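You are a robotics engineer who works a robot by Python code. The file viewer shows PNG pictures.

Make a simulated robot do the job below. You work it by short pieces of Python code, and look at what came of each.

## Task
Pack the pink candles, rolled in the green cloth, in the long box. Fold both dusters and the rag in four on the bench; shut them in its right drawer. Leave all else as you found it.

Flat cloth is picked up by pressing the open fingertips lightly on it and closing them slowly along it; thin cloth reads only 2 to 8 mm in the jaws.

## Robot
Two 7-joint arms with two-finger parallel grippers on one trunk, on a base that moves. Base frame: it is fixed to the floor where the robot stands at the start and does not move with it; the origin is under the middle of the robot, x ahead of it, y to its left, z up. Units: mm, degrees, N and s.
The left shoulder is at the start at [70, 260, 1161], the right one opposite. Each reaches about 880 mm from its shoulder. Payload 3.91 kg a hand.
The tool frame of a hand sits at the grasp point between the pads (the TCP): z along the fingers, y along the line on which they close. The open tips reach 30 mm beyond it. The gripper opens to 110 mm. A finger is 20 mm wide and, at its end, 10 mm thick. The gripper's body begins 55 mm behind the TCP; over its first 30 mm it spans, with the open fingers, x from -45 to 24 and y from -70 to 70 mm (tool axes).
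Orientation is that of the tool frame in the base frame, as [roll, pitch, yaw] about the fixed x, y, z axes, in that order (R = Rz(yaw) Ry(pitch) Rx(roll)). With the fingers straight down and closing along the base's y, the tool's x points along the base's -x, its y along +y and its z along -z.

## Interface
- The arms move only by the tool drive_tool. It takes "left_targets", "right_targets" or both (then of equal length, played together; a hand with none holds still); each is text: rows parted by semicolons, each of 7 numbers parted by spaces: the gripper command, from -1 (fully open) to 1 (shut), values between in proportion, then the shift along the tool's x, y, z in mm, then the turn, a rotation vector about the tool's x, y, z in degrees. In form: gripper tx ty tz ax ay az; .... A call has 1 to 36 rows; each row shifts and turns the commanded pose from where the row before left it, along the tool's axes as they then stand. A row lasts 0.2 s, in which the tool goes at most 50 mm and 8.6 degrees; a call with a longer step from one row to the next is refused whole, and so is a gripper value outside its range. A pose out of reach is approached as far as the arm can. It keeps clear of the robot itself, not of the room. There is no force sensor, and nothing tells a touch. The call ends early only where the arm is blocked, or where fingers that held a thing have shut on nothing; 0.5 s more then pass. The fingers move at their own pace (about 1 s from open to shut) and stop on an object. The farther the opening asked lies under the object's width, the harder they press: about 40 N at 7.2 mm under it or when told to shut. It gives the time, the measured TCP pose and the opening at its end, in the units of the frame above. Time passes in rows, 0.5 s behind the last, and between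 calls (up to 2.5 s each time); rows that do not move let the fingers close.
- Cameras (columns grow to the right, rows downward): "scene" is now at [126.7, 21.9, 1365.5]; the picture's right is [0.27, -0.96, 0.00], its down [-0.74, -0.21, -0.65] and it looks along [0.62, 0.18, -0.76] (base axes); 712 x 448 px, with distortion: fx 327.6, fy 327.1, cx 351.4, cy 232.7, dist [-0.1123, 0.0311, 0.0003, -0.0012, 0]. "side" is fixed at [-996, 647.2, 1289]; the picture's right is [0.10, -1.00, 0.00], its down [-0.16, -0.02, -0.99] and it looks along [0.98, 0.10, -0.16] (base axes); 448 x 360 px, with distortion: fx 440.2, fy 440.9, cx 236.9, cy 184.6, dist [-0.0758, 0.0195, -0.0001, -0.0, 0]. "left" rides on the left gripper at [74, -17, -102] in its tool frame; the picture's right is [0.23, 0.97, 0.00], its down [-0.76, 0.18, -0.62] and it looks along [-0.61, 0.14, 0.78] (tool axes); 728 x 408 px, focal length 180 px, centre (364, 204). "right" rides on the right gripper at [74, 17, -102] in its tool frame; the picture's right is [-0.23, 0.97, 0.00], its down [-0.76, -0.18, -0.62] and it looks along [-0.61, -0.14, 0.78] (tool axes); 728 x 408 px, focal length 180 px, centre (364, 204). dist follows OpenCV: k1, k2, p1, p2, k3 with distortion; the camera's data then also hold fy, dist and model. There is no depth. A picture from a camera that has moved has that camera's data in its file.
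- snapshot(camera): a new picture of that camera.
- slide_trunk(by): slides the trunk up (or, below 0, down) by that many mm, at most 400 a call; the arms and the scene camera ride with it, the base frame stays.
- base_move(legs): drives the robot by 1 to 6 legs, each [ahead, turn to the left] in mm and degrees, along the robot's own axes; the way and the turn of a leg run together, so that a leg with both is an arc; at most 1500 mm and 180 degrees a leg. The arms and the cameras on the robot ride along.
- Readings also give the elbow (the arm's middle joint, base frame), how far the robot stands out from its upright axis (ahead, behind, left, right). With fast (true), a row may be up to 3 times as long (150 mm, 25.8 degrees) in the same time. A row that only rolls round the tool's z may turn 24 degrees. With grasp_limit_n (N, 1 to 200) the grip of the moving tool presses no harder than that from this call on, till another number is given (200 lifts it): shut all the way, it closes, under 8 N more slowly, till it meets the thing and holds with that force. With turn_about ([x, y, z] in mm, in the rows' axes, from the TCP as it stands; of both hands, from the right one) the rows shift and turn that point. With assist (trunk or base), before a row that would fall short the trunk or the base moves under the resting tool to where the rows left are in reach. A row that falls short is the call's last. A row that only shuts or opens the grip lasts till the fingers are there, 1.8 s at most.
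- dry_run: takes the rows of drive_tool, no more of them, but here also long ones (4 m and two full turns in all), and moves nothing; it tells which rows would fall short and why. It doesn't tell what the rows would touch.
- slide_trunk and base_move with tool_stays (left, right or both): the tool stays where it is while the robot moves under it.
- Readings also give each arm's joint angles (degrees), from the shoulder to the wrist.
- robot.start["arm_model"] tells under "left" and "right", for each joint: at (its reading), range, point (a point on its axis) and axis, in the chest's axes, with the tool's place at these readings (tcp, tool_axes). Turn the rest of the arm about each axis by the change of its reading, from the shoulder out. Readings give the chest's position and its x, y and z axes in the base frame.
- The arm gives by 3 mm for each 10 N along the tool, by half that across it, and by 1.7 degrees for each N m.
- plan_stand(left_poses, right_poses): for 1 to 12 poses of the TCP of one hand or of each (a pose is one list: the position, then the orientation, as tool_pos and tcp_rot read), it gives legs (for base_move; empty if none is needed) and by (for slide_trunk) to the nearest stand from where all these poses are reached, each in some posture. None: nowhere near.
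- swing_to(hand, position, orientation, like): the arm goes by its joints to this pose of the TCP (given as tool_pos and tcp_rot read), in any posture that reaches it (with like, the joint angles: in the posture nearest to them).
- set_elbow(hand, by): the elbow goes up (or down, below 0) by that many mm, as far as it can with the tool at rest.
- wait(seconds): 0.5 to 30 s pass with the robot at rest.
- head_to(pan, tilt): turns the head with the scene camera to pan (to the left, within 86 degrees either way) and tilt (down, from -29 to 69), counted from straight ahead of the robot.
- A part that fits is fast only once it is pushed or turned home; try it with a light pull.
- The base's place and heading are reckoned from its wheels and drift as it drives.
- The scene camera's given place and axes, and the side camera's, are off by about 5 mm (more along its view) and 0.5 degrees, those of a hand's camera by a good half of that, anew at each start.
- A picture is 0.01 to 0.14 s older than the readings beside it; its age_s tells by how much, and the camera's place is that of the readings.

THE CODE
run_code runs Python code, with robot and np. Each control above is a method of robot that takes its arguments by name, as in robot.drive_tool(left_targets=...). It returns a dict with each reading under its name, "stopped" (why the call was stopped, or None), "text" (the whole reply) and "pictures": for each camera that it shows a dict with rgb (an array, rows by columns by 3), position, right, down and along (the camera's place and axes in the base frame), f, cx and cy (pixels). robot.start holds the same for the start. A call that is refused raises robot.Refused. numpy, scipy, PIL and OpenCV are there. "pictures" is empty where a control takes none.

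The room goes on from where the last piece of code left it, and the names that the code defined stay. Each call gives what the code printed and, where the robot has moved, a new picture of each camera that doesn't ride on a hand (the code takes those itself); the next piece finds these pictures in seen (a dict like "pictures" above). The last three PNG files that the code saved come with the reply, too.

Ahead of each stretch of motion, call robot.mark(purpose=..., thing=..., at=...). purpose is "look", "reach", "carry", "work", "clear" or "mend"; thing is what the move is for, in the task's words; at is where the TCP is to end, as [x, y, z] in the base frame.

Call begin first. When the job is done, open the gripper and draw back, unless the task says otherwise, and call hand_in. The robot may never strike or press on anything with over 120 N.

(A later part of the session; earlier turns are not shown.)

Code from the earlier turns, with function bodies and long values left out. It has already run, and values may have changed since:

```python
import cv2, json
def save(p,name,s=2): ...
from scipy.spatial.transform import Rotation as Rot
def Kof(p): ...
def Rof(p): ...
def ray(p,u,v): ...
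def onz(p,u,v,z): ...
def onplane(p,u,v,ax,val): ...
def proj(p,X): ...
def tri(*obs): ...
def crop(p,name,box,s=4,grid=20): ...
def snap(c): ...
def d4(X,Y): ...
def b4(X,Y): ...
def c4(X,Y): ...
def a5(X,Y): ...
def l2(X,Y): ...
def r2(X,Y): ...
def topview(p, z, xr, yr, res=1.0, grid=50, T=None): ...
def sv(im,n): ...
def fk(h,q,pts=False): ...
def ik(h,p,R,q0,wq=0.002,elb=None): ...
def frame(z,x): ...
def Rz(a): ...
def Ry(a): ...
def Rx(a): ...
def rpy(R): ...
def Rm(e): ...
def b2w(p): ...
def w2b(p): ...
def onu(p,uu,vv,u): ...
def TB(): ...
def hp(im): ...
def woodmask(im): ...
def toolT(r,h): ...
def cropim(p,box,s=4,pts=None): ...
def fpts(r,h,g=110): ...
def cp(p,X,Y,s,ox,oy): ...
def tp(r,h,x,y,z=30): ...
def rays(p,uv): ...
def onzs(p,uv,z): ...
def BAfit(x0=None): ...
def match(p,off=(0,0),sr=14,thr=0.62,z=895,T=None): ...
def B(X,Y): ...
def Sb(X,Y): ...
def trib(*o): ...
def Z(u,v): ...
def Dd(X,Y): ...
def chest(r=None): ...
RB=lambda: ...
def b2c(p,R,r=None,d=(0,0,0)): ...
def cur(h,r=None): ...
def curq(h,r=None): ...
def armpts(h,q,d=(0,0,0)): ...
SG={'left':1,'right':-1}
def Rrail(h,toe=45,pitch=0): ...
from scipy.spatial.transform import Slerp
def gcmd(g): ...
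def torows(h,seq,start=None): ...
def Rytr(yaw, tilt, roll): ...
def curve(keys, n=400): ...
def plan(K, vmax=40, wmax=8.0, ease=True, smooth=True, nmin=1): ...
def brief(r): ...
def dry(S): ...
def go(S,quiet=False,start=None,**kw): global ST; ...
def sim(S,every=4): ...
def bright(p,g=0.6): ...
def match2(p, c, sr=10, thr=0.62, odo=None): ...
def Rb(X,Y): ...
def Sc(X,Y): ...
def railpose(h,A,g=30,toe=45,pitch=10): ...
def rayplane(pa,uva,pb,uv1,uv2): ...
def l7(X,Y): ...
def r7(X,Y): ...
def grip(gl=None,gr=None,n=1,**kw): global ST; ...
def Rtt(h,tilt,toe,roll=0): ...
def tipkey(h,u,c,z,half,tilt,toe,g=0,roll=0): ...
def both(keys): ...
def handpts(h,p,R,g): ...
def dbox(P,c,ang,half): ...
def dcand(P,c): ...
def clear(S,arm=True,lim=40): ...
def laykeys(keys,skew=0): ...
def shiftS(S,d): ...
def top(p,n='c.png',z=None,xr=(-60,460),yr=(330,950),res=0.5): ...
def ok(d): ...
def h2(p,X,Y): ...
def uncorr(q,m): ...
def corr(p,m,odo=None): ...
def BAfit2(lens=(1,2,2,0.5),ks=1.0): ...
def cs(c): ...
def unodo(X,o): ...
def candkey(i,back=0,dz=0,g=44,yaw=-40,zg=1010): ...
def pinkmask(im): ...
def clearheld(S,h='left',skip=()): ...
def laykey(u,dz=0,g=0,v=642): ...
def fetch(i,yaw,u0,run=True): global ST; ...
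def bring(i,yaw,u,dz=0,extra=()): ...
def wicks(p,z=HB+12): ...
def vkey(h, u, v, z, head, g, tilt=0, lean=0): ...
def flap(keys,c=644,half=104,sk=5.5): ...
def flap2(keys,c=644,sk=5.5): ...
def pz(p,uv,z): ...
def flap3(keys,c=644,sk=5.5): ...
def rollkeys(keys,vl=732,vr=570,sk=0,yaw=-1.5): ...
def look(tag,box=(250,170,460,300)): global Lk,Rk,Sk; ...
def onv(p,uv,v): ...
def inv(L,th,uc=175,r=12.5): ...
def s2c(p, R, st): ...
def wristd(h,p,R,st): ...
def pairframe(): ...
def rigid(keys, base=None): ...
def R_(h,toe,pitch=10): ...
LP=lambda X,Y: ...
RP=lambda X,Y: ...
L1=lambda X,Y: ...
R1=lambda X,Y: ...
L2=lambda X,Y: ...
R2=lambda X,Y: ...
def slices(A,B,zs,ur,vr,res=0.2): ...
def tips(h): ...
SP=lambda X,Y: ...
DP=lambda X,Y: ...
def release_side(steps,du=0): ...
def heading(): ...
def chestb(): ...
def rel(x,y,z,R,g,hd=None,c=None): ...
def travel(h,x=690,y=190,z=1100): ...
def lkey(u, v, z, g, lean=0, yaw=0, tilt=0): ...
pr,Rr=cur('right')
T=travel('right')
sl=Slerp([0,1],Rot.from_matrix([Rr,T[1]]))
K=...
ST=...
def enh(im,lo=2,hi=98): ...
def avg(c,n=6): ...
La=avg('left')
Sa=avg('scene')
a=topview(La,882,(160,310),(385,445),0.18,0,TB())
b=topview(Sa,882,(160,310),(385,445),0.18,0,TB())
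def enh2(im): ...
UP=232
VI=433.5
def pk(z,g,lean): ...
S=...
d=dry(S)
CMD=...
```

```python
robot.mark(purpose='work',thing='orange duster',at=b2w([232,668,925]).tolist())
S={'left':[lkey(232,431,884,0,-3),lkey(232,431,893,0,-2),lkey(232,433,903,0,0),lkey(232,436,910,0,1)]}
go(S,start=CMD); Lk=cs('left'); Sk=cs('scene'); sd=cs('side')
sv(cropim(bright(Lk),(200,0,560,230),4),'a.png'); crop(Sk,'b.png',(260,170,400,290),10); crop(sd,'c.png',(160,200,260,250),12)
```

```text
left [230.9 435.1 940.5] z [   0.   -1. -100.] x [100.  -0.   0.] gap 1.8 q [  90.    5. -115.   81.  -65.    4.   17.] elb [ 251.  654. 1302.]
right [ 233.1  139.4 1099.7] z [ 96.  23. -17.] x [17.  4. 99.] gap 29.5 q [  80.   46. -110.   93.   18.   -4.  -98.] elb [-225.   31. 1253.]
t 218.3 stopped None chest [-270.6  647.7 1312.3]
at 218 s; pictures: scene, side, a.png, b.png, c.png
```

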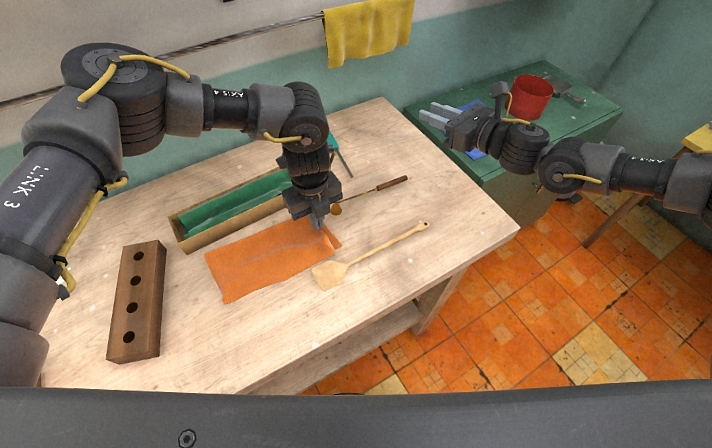

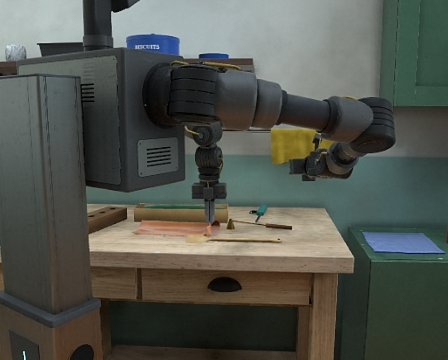

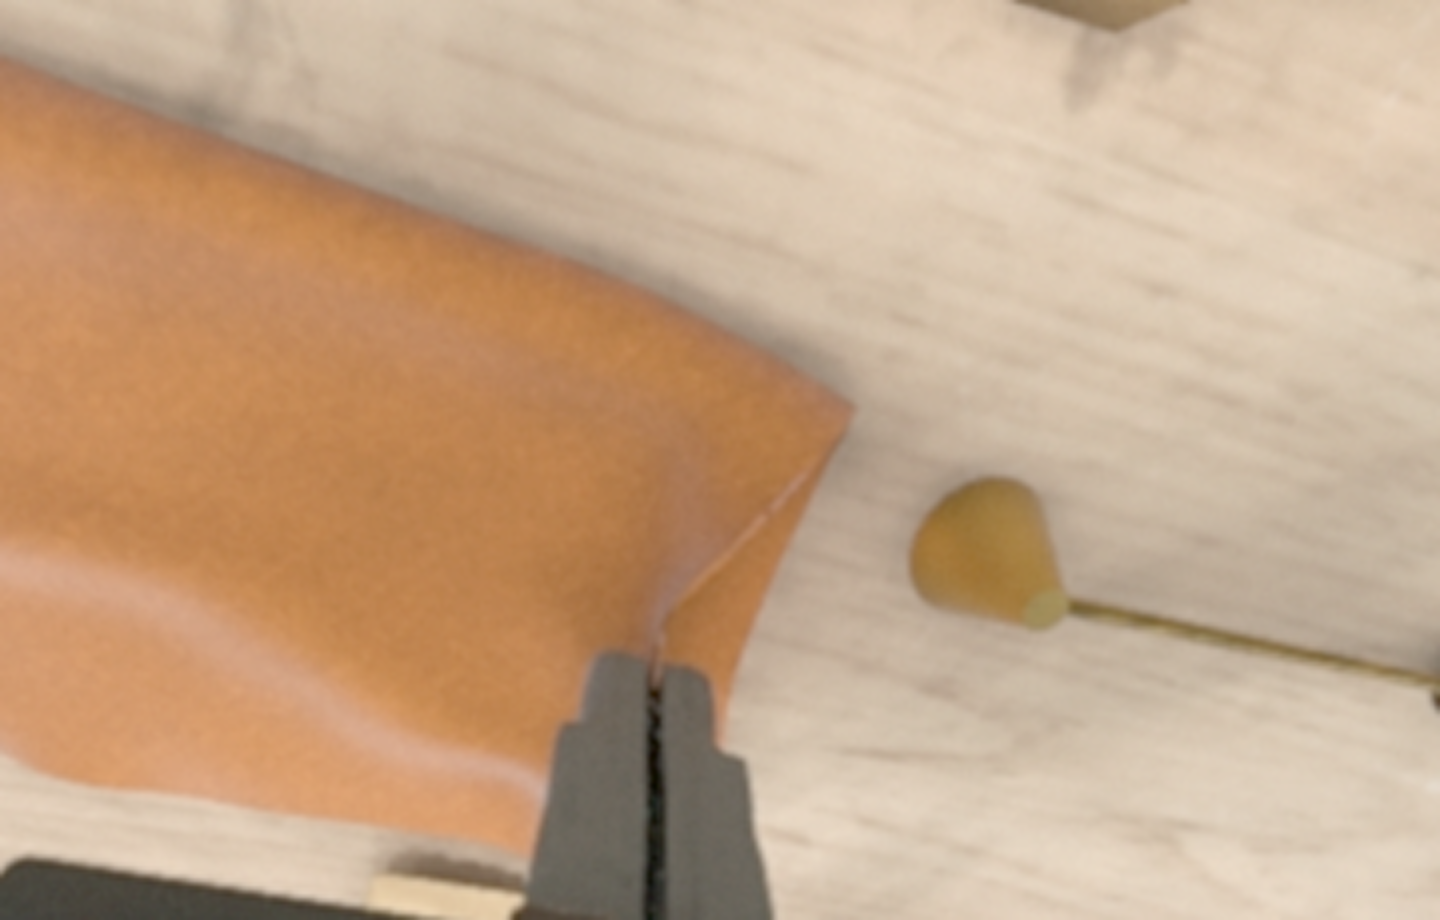

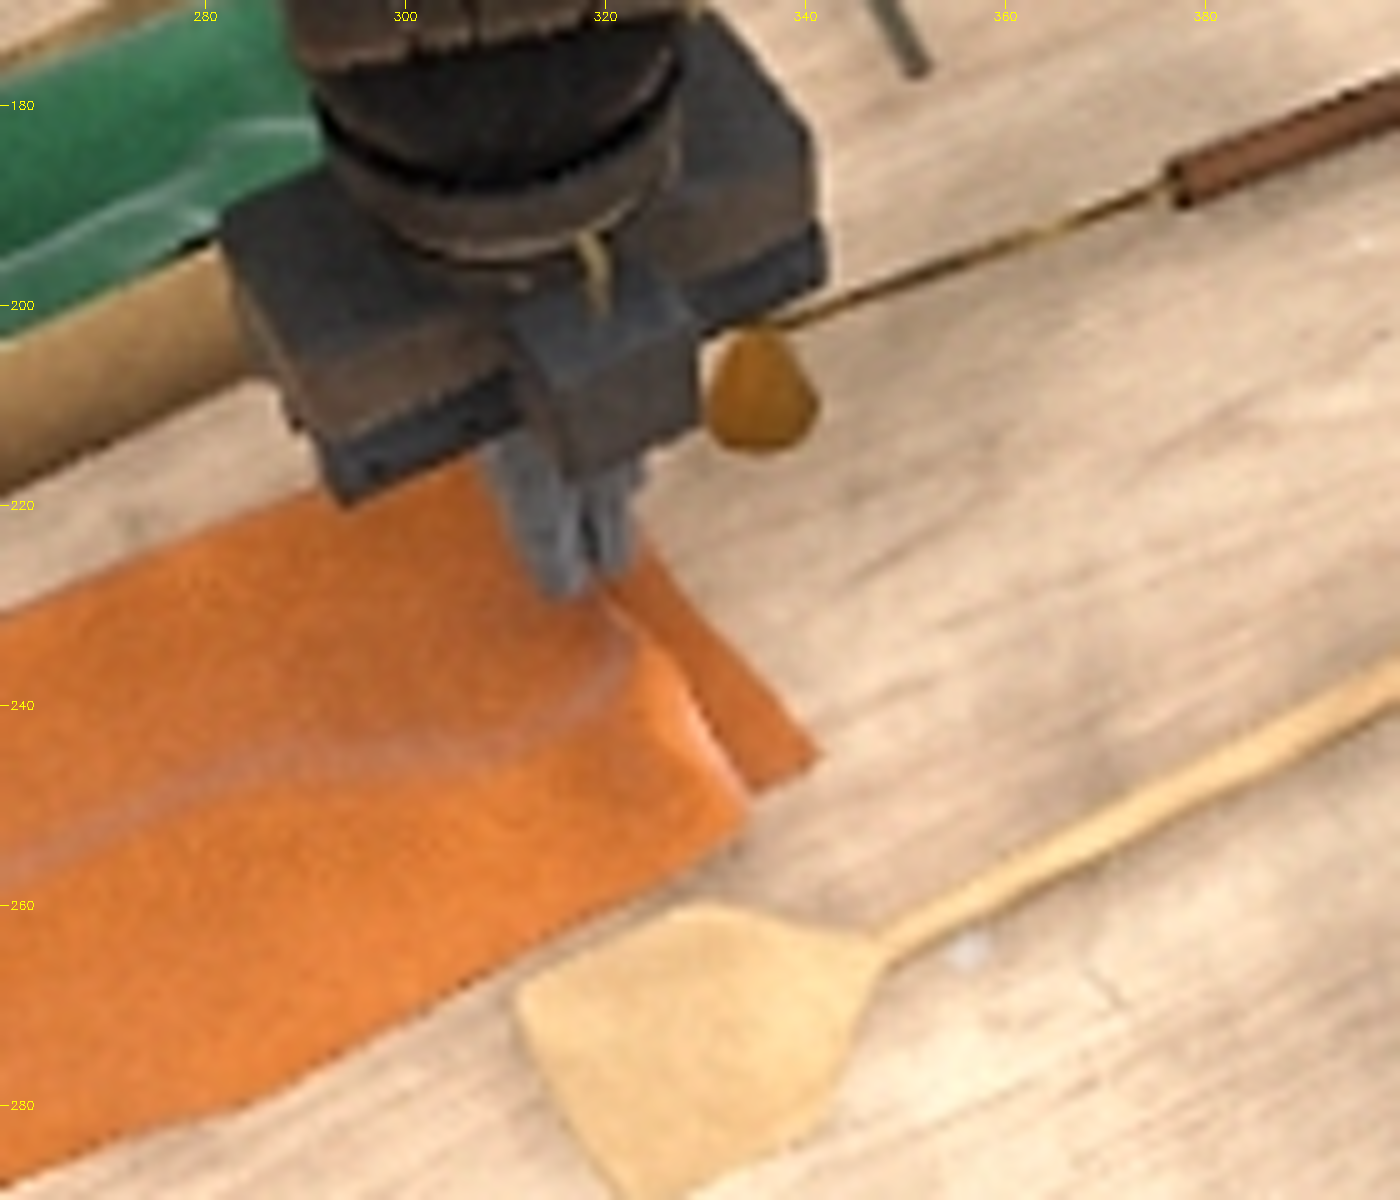

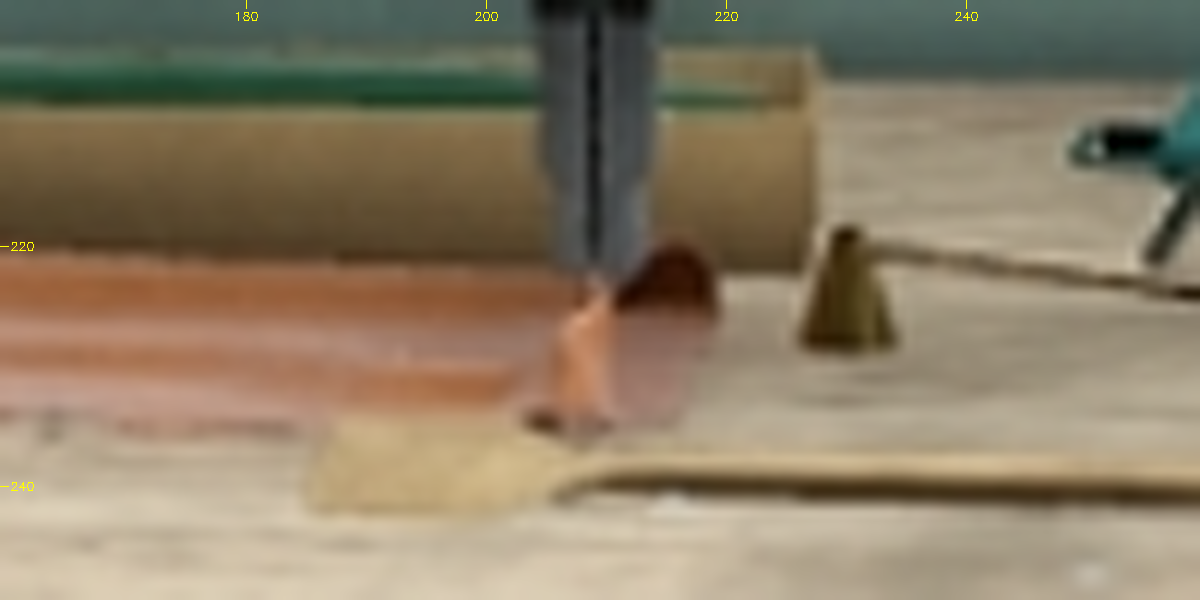

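```python
La=avg('left'); Sa=avg('scene')
top(Sa,'b.png',z=882,xr=(120,340),yr=(350,720),res=0.27); top(La,'a.png',z=881,xr=(120,340),yr=(330,630),res=0.25)
```

```text
at 218 s; pictures: b.png, a.png
```

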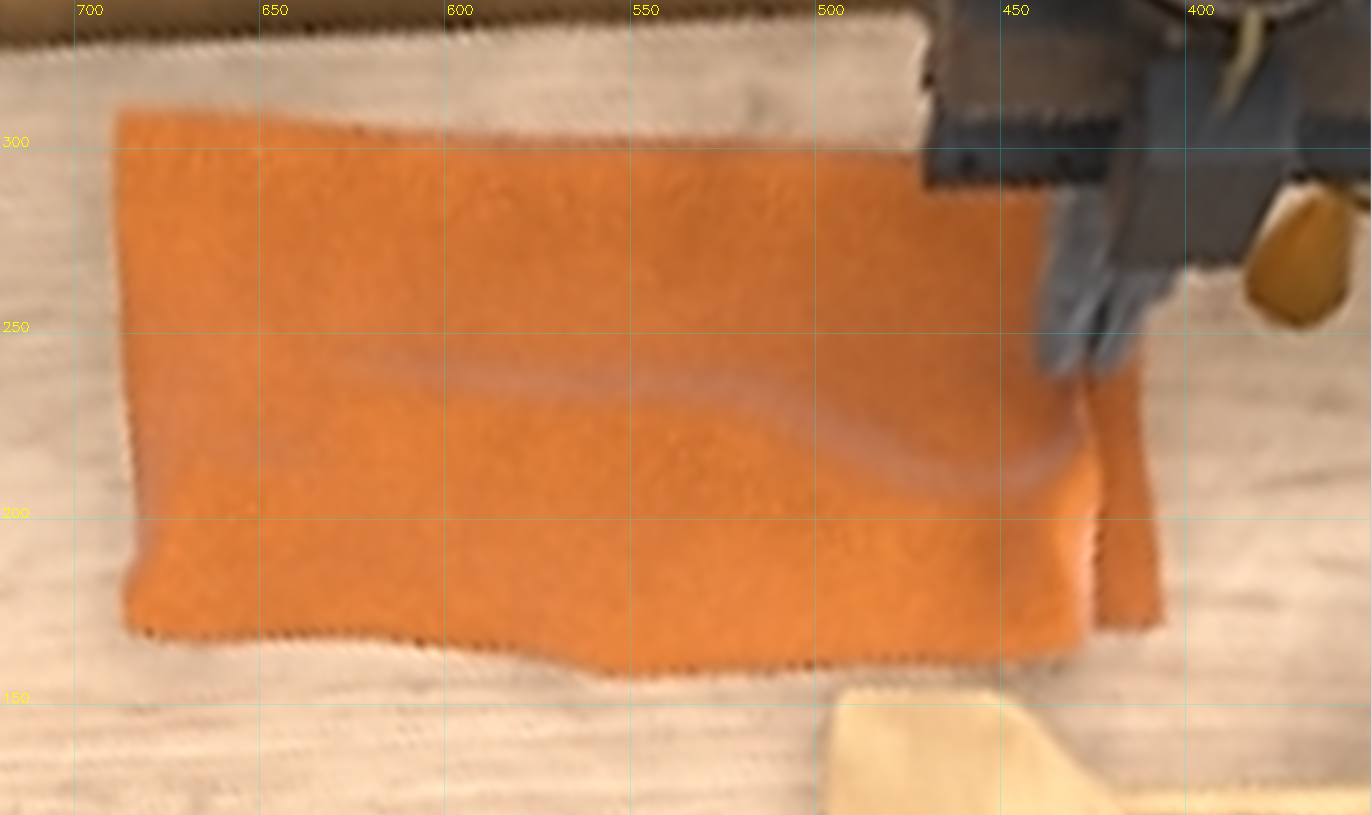

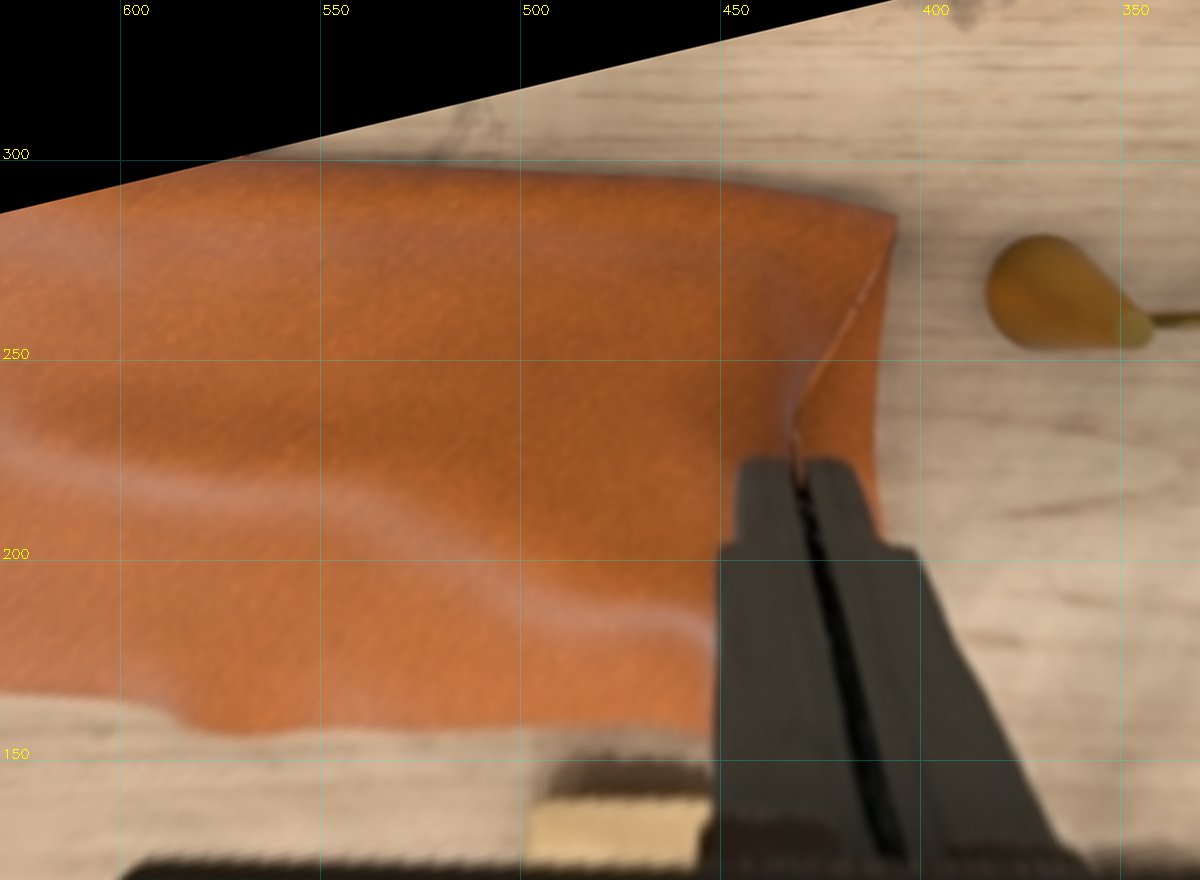

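```python
robot.mark(purpose='mend',thing='orange duster',at=b2w([234,438,925]).tolist())
S={'left':[lkey(235,431,902,0),lkey(238,425,893,0),lkey(239,422,888,0),lkey(239,421,888,20),lkey(239,420,889,38),lkey(238,421,897,38),lkey(236,430,901,38),lkey(234,438,899,38)]}
go(S); La=avg('left'); Sa=avg('scene')
top(Sa,'b.png',z=882,xr=(120,340),yr=(350,720),res=0.27); top(La,'a.png',z=882,xr=(120,340),yr=(330,630),res=0.25)
```

```text
left [234.5 438.4 929. ] z [   0.   -0. -100.] x [100.   0.  -0.] gap 37.8 q [  90.    5. -117.   80.  -64.    4.   16.] elb [ 250.  652. 1297.]
right [ 233.1  139.5 1099.7] z [ 96.  23. -17.] x [17.  4. 99.] gap 29.5 q [  80.   46. -110.   93.   18.   -4.  -98.] elb [-225.   31. 1253.]
t 220.5 stopped None chest [-270.6  647.8 1312.2]
at 221 s; pictures: scene, side, b.png, a.png
```

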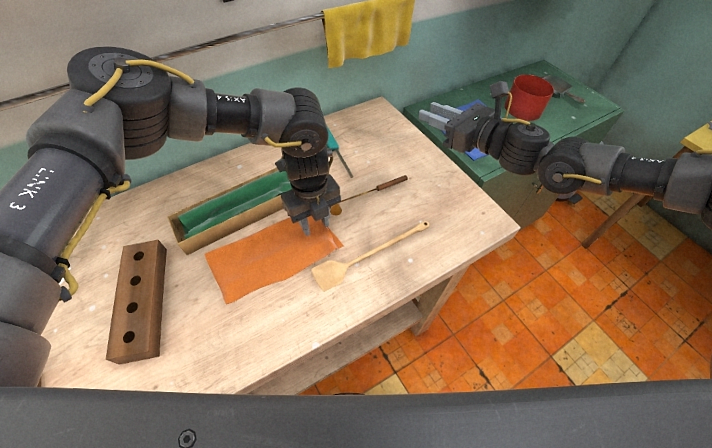

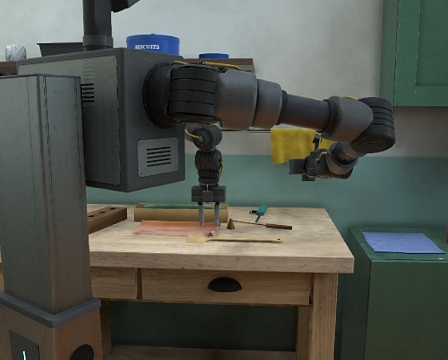

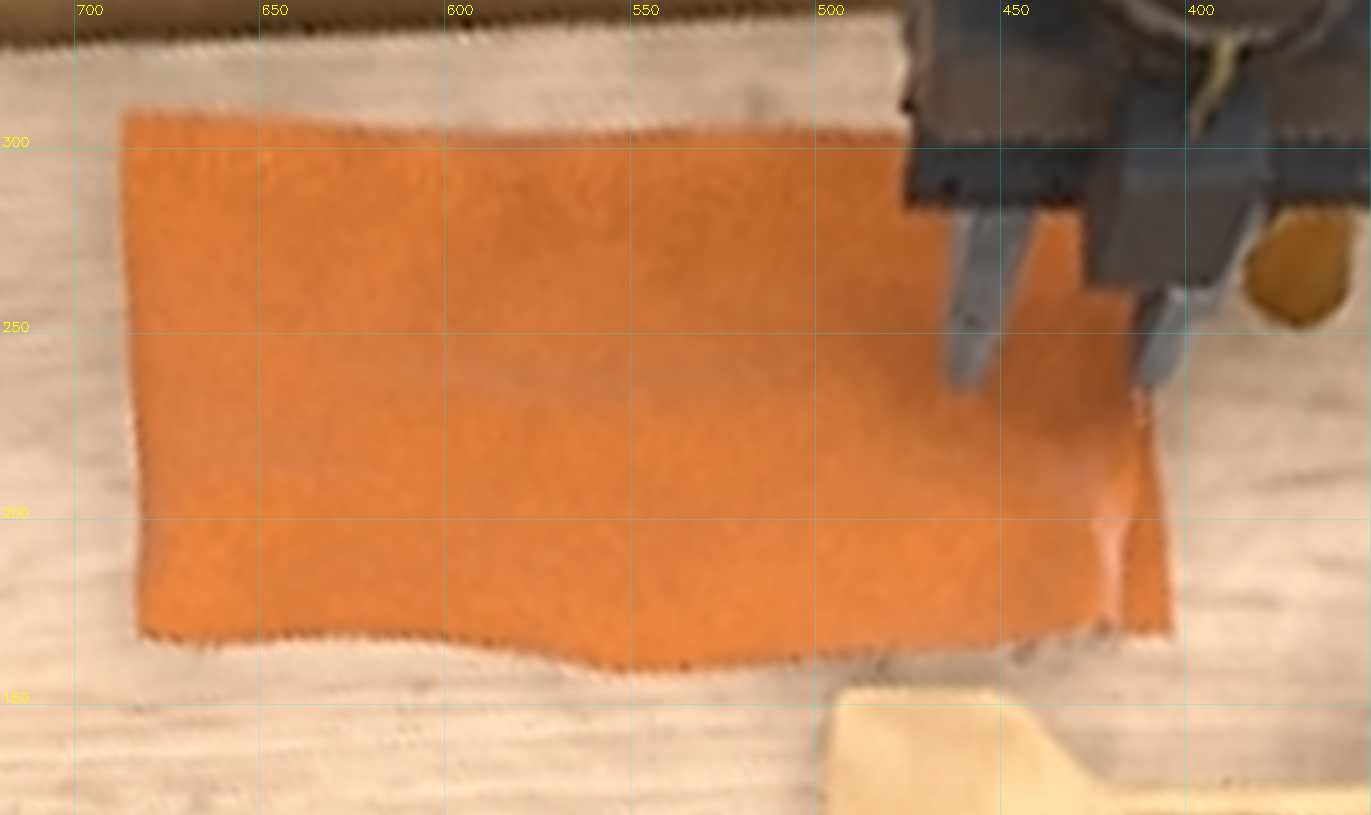

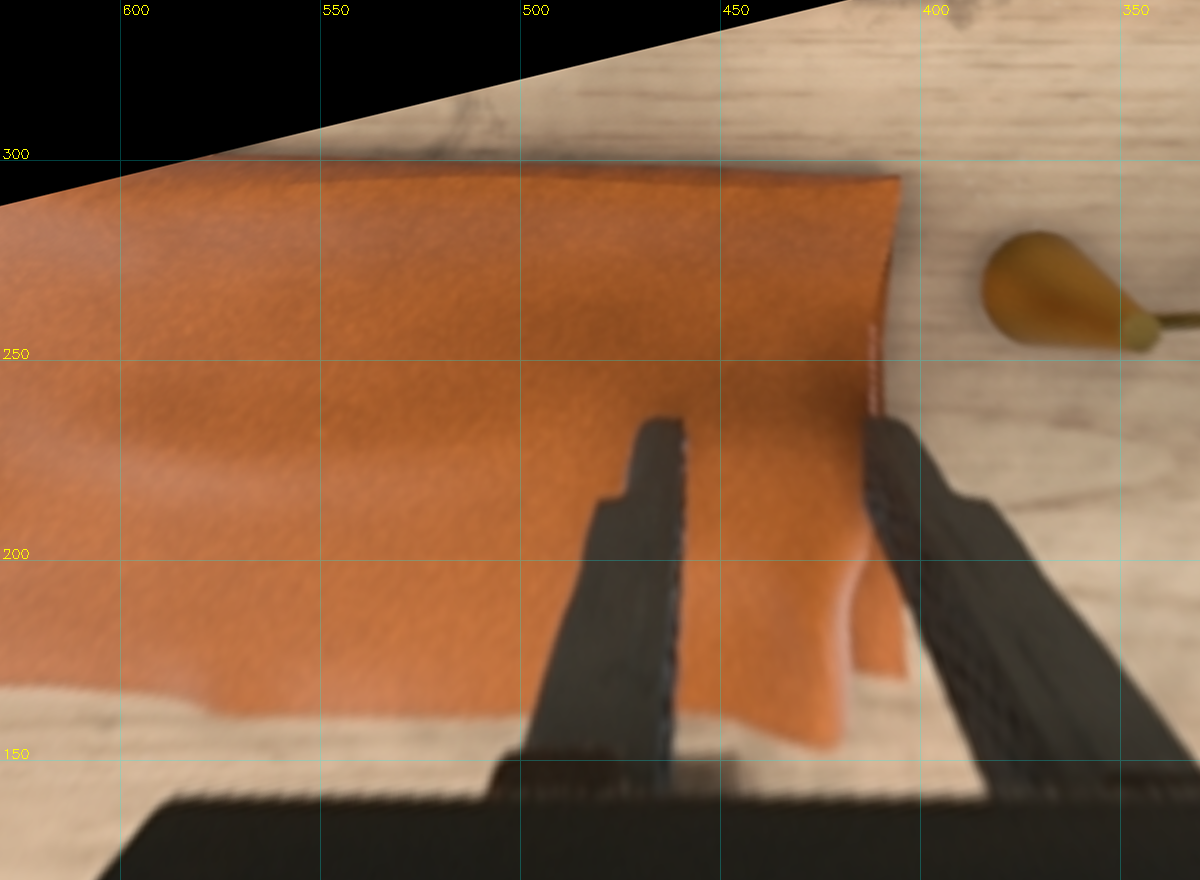

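```python
sd=avg('side'); sv(cropim(bright(La),(260,40,500,230),6),'a.png'); crop(Sa,'b.png',(290,200,360,265),16); crop(sd,'c.png',(180,205,240,245),20)
```

```text
at 221 s; pictures: a.png, b.png, c.png
```

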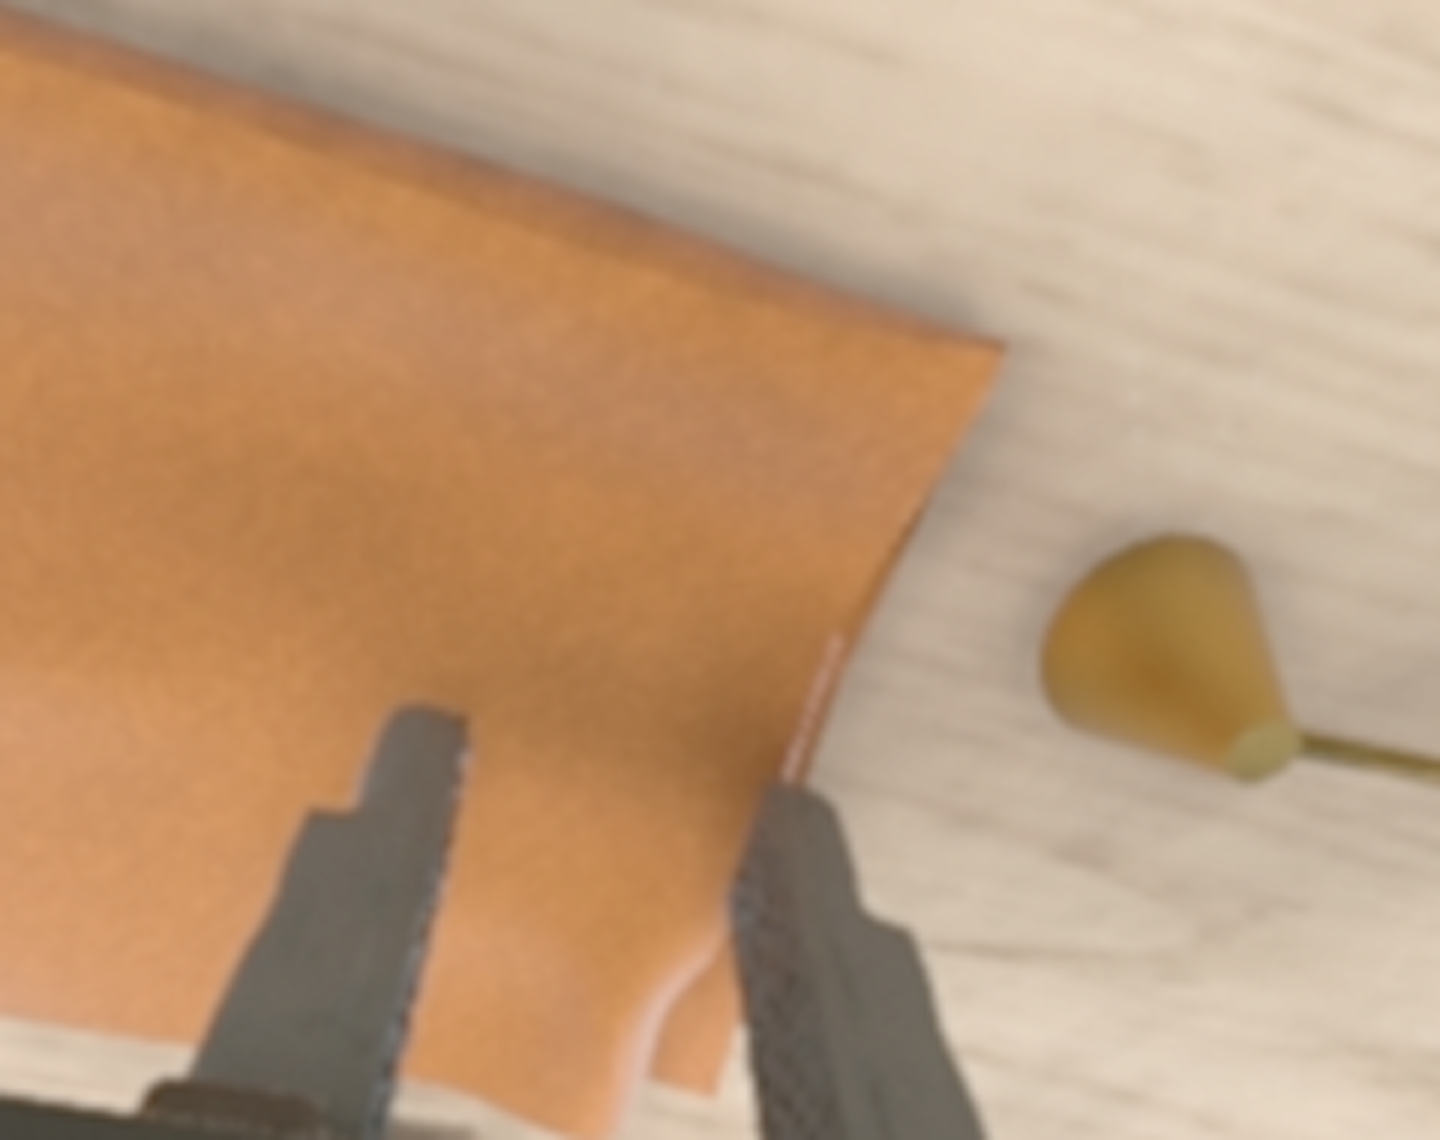

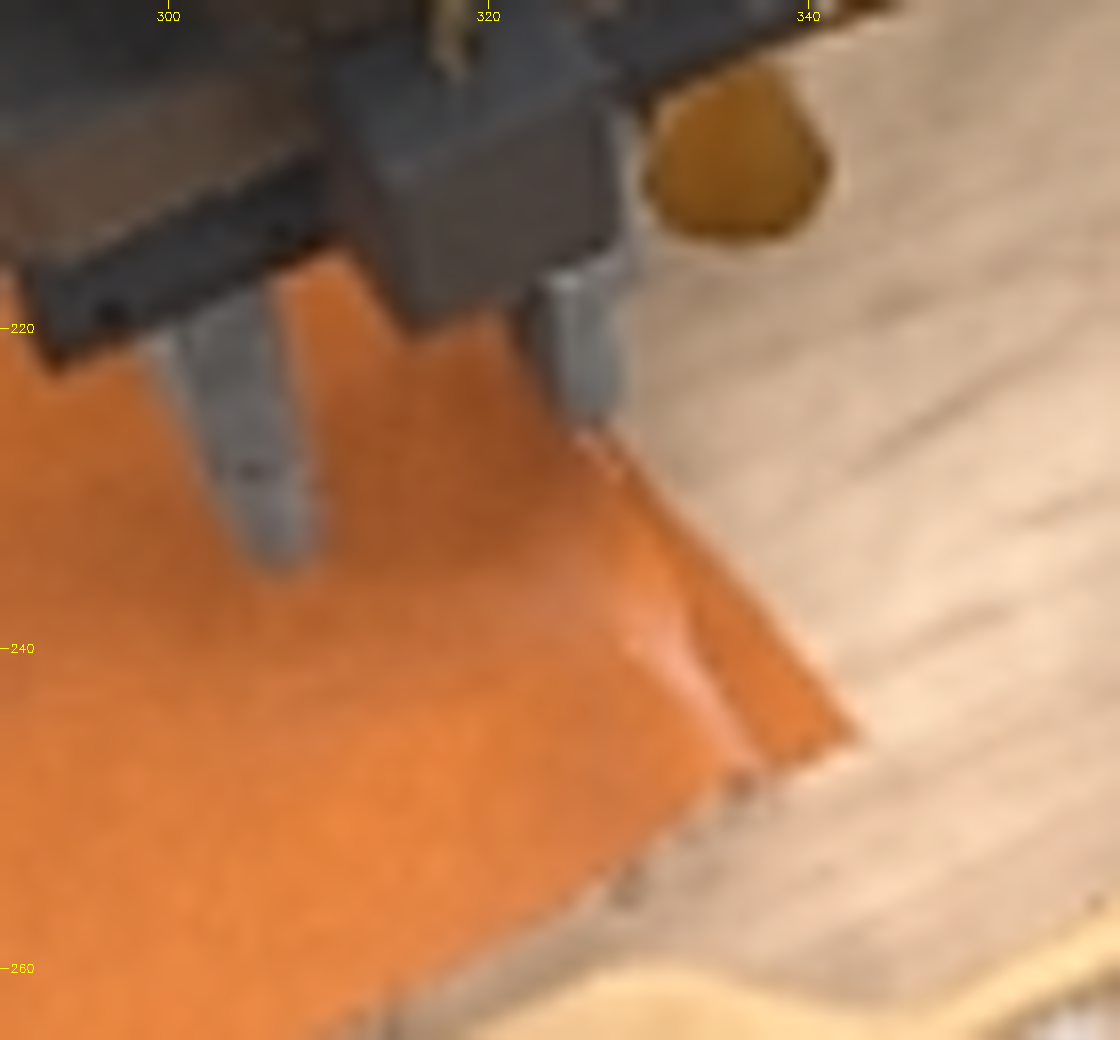

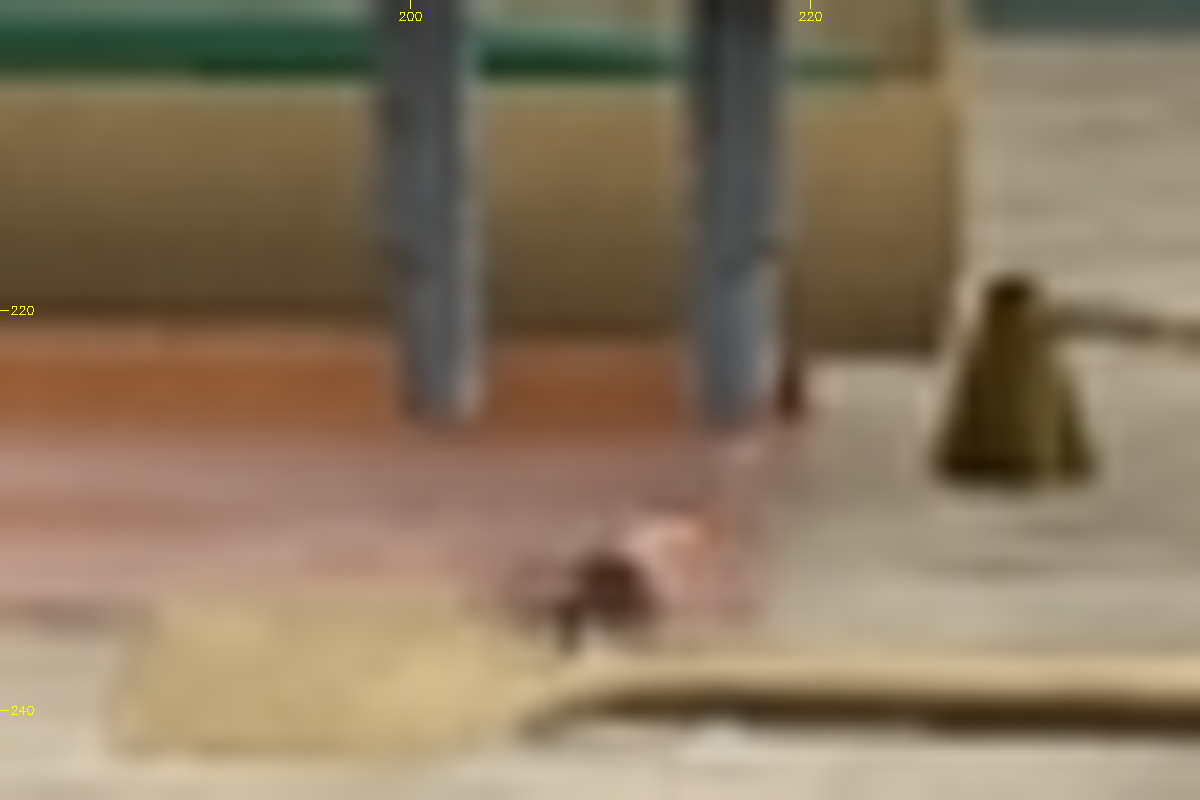

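```python
robot.mark(purpose='reach',thing='orange duster',at=b2w([234,455,911]).tolist())
gs=[38,38,38,34,30,26,22,18,14,8,0,0,0,0]; zs=[890,883.5,879.8]+[879.8]*11
vs=[440]+[440+(38-max(g,4))/2*0.85 for g in gs[:-1]]
S={'left':[lkey(235,v,z,g) for v,z,g in zip(vs,zs,gs)]}
go(S); CMD={h:S[h][-1][:2] for h in S}; print(CMD['left'][0]); La=avg('left'); Sa=avg('scene'); sd=avg('side')
sv(cropim(bright(La),(240,20,500,230),5),'a.png'); crop(Sa,'b.png',(270,200,360,275),14); crop(sd,'c.png',(170,205,240,245),18)
```

```text
left [234.5 453.1 912.2] z [  -0.   -1. -100.] x [100.  -0.   0.] gap 2.2 q [  88.    7. -117.   82.  -62.    2.   16.] elb [ 256.  665. 1285.]
right [ 232.5  139.6 1100. ] z [ 96.  23. -17.] x [16.  4. 99.] gap 29.5 q [  80.   46. -110.   93.   18.   -4.  -98.] elb [-225.   31. 1253.]
t 223.9 stopped None chest [-271.4  647.9 1312.3]
[235.  454.4 909.8]
at 224 s; pictures: scene, side, a.png, b.png, c.png
```

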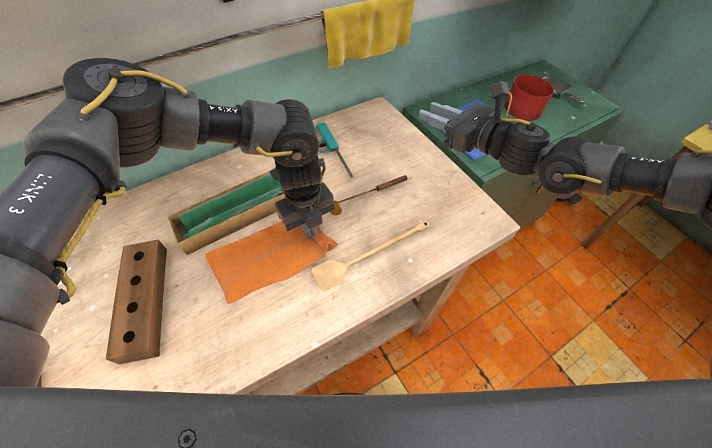

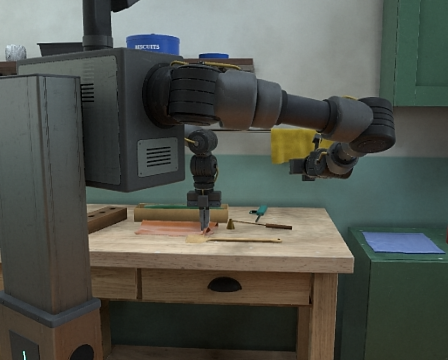

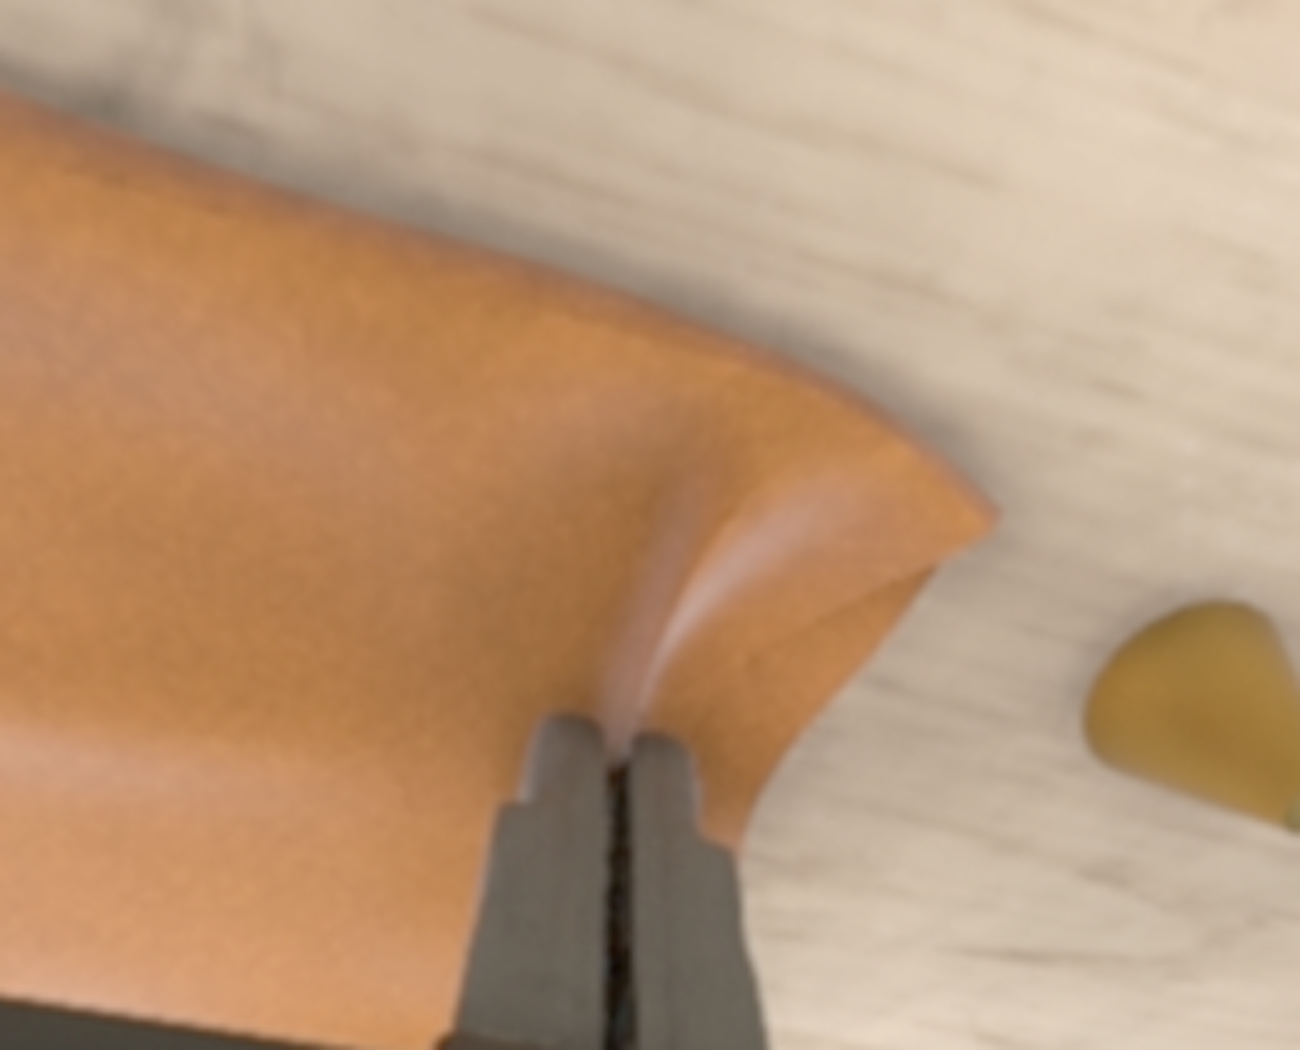

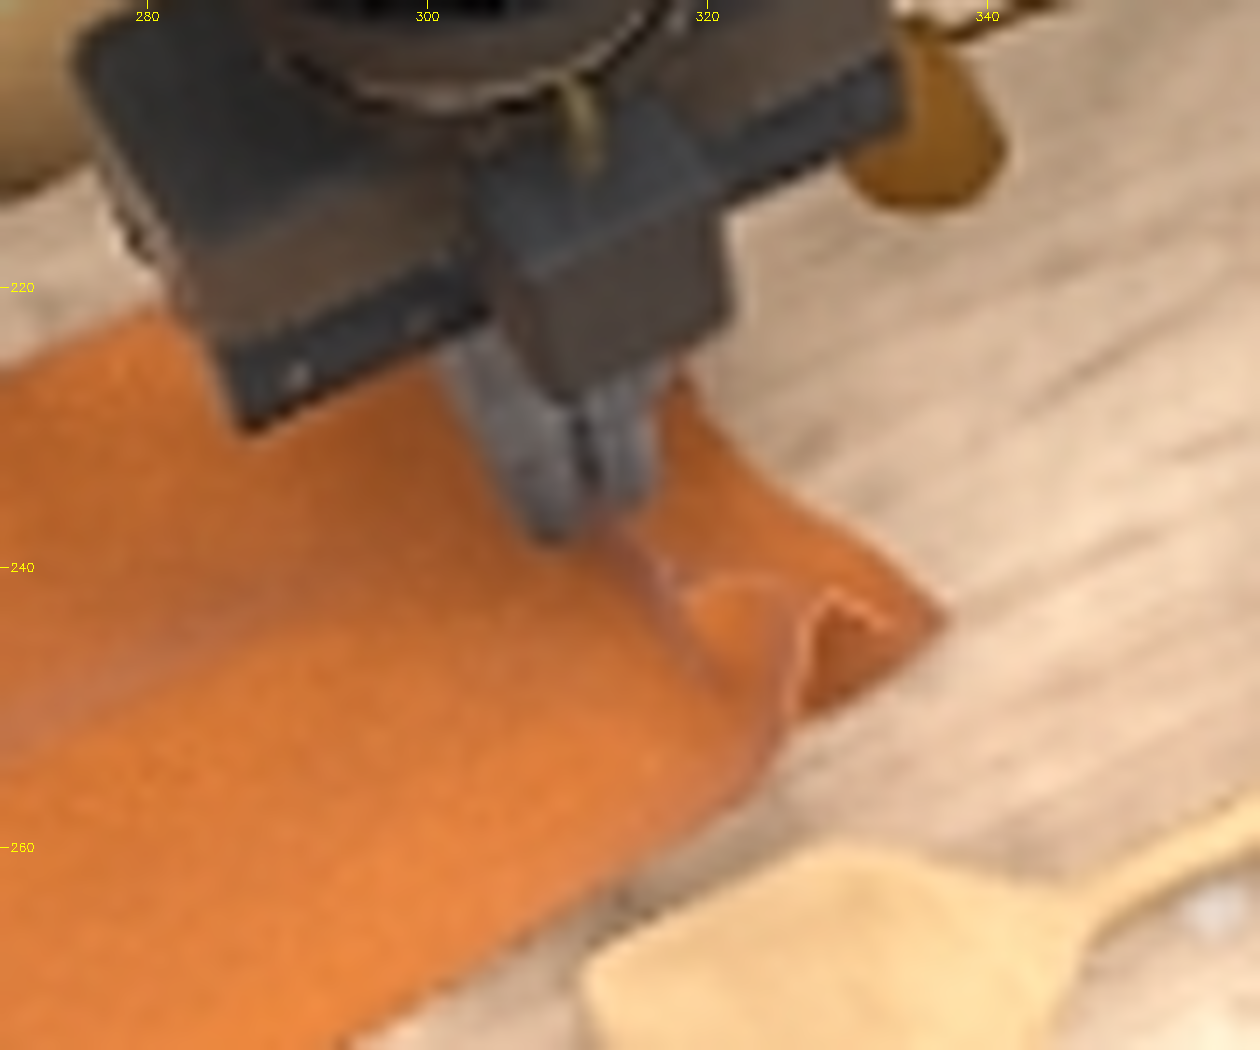

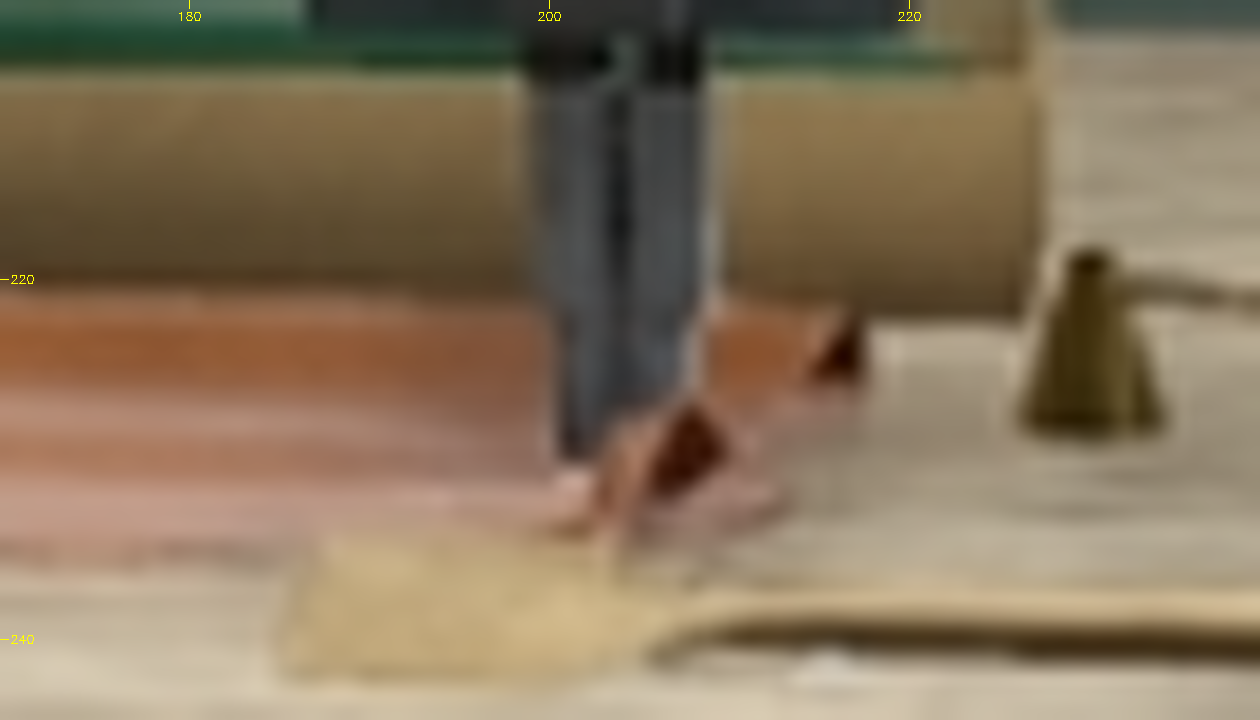

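```python
robot.mark(purpose='work',thing='orange duster',at=b2w([235,645,925]).tolist())
S={'left':[lkey(235,454.4,884,0),lkey(235,455,892,0),lkey(235,457,902,0),lkey(235,459,908,0)]}
go(S,start=CMD); La=avg('left'); Sa=avg('scene'); sd=avg('side')
sv(cropim(bright(La),(240,20,500,230),5),'a.png'); crop(Sa,'b.png',(270,200,360,275),14); crop(sd,'c.png',(170,205,240,245),18)
```

```text
left [234.7 458.9 938. ] z [  -0.   -0. -100.] x [100.  -0.  -0.] gap 2.2 q [  91.    8. -116.   85.  -64.    3.   17.] elb [ 261.  672. 1303.]
right [ 233.3  139.7 1099.9] z [ 96.  23. -17.] x [17.  4. 99.] gap 29.5 q [  80.   46. -110.   93.   18.   -4.  -97.] elb [-225.   31. 1253.]
t 225.1 stopped None chest [-270.5  648.1 1312.2]
at 225 s; pictures: scene, side, a.png, b.png, c.png
```

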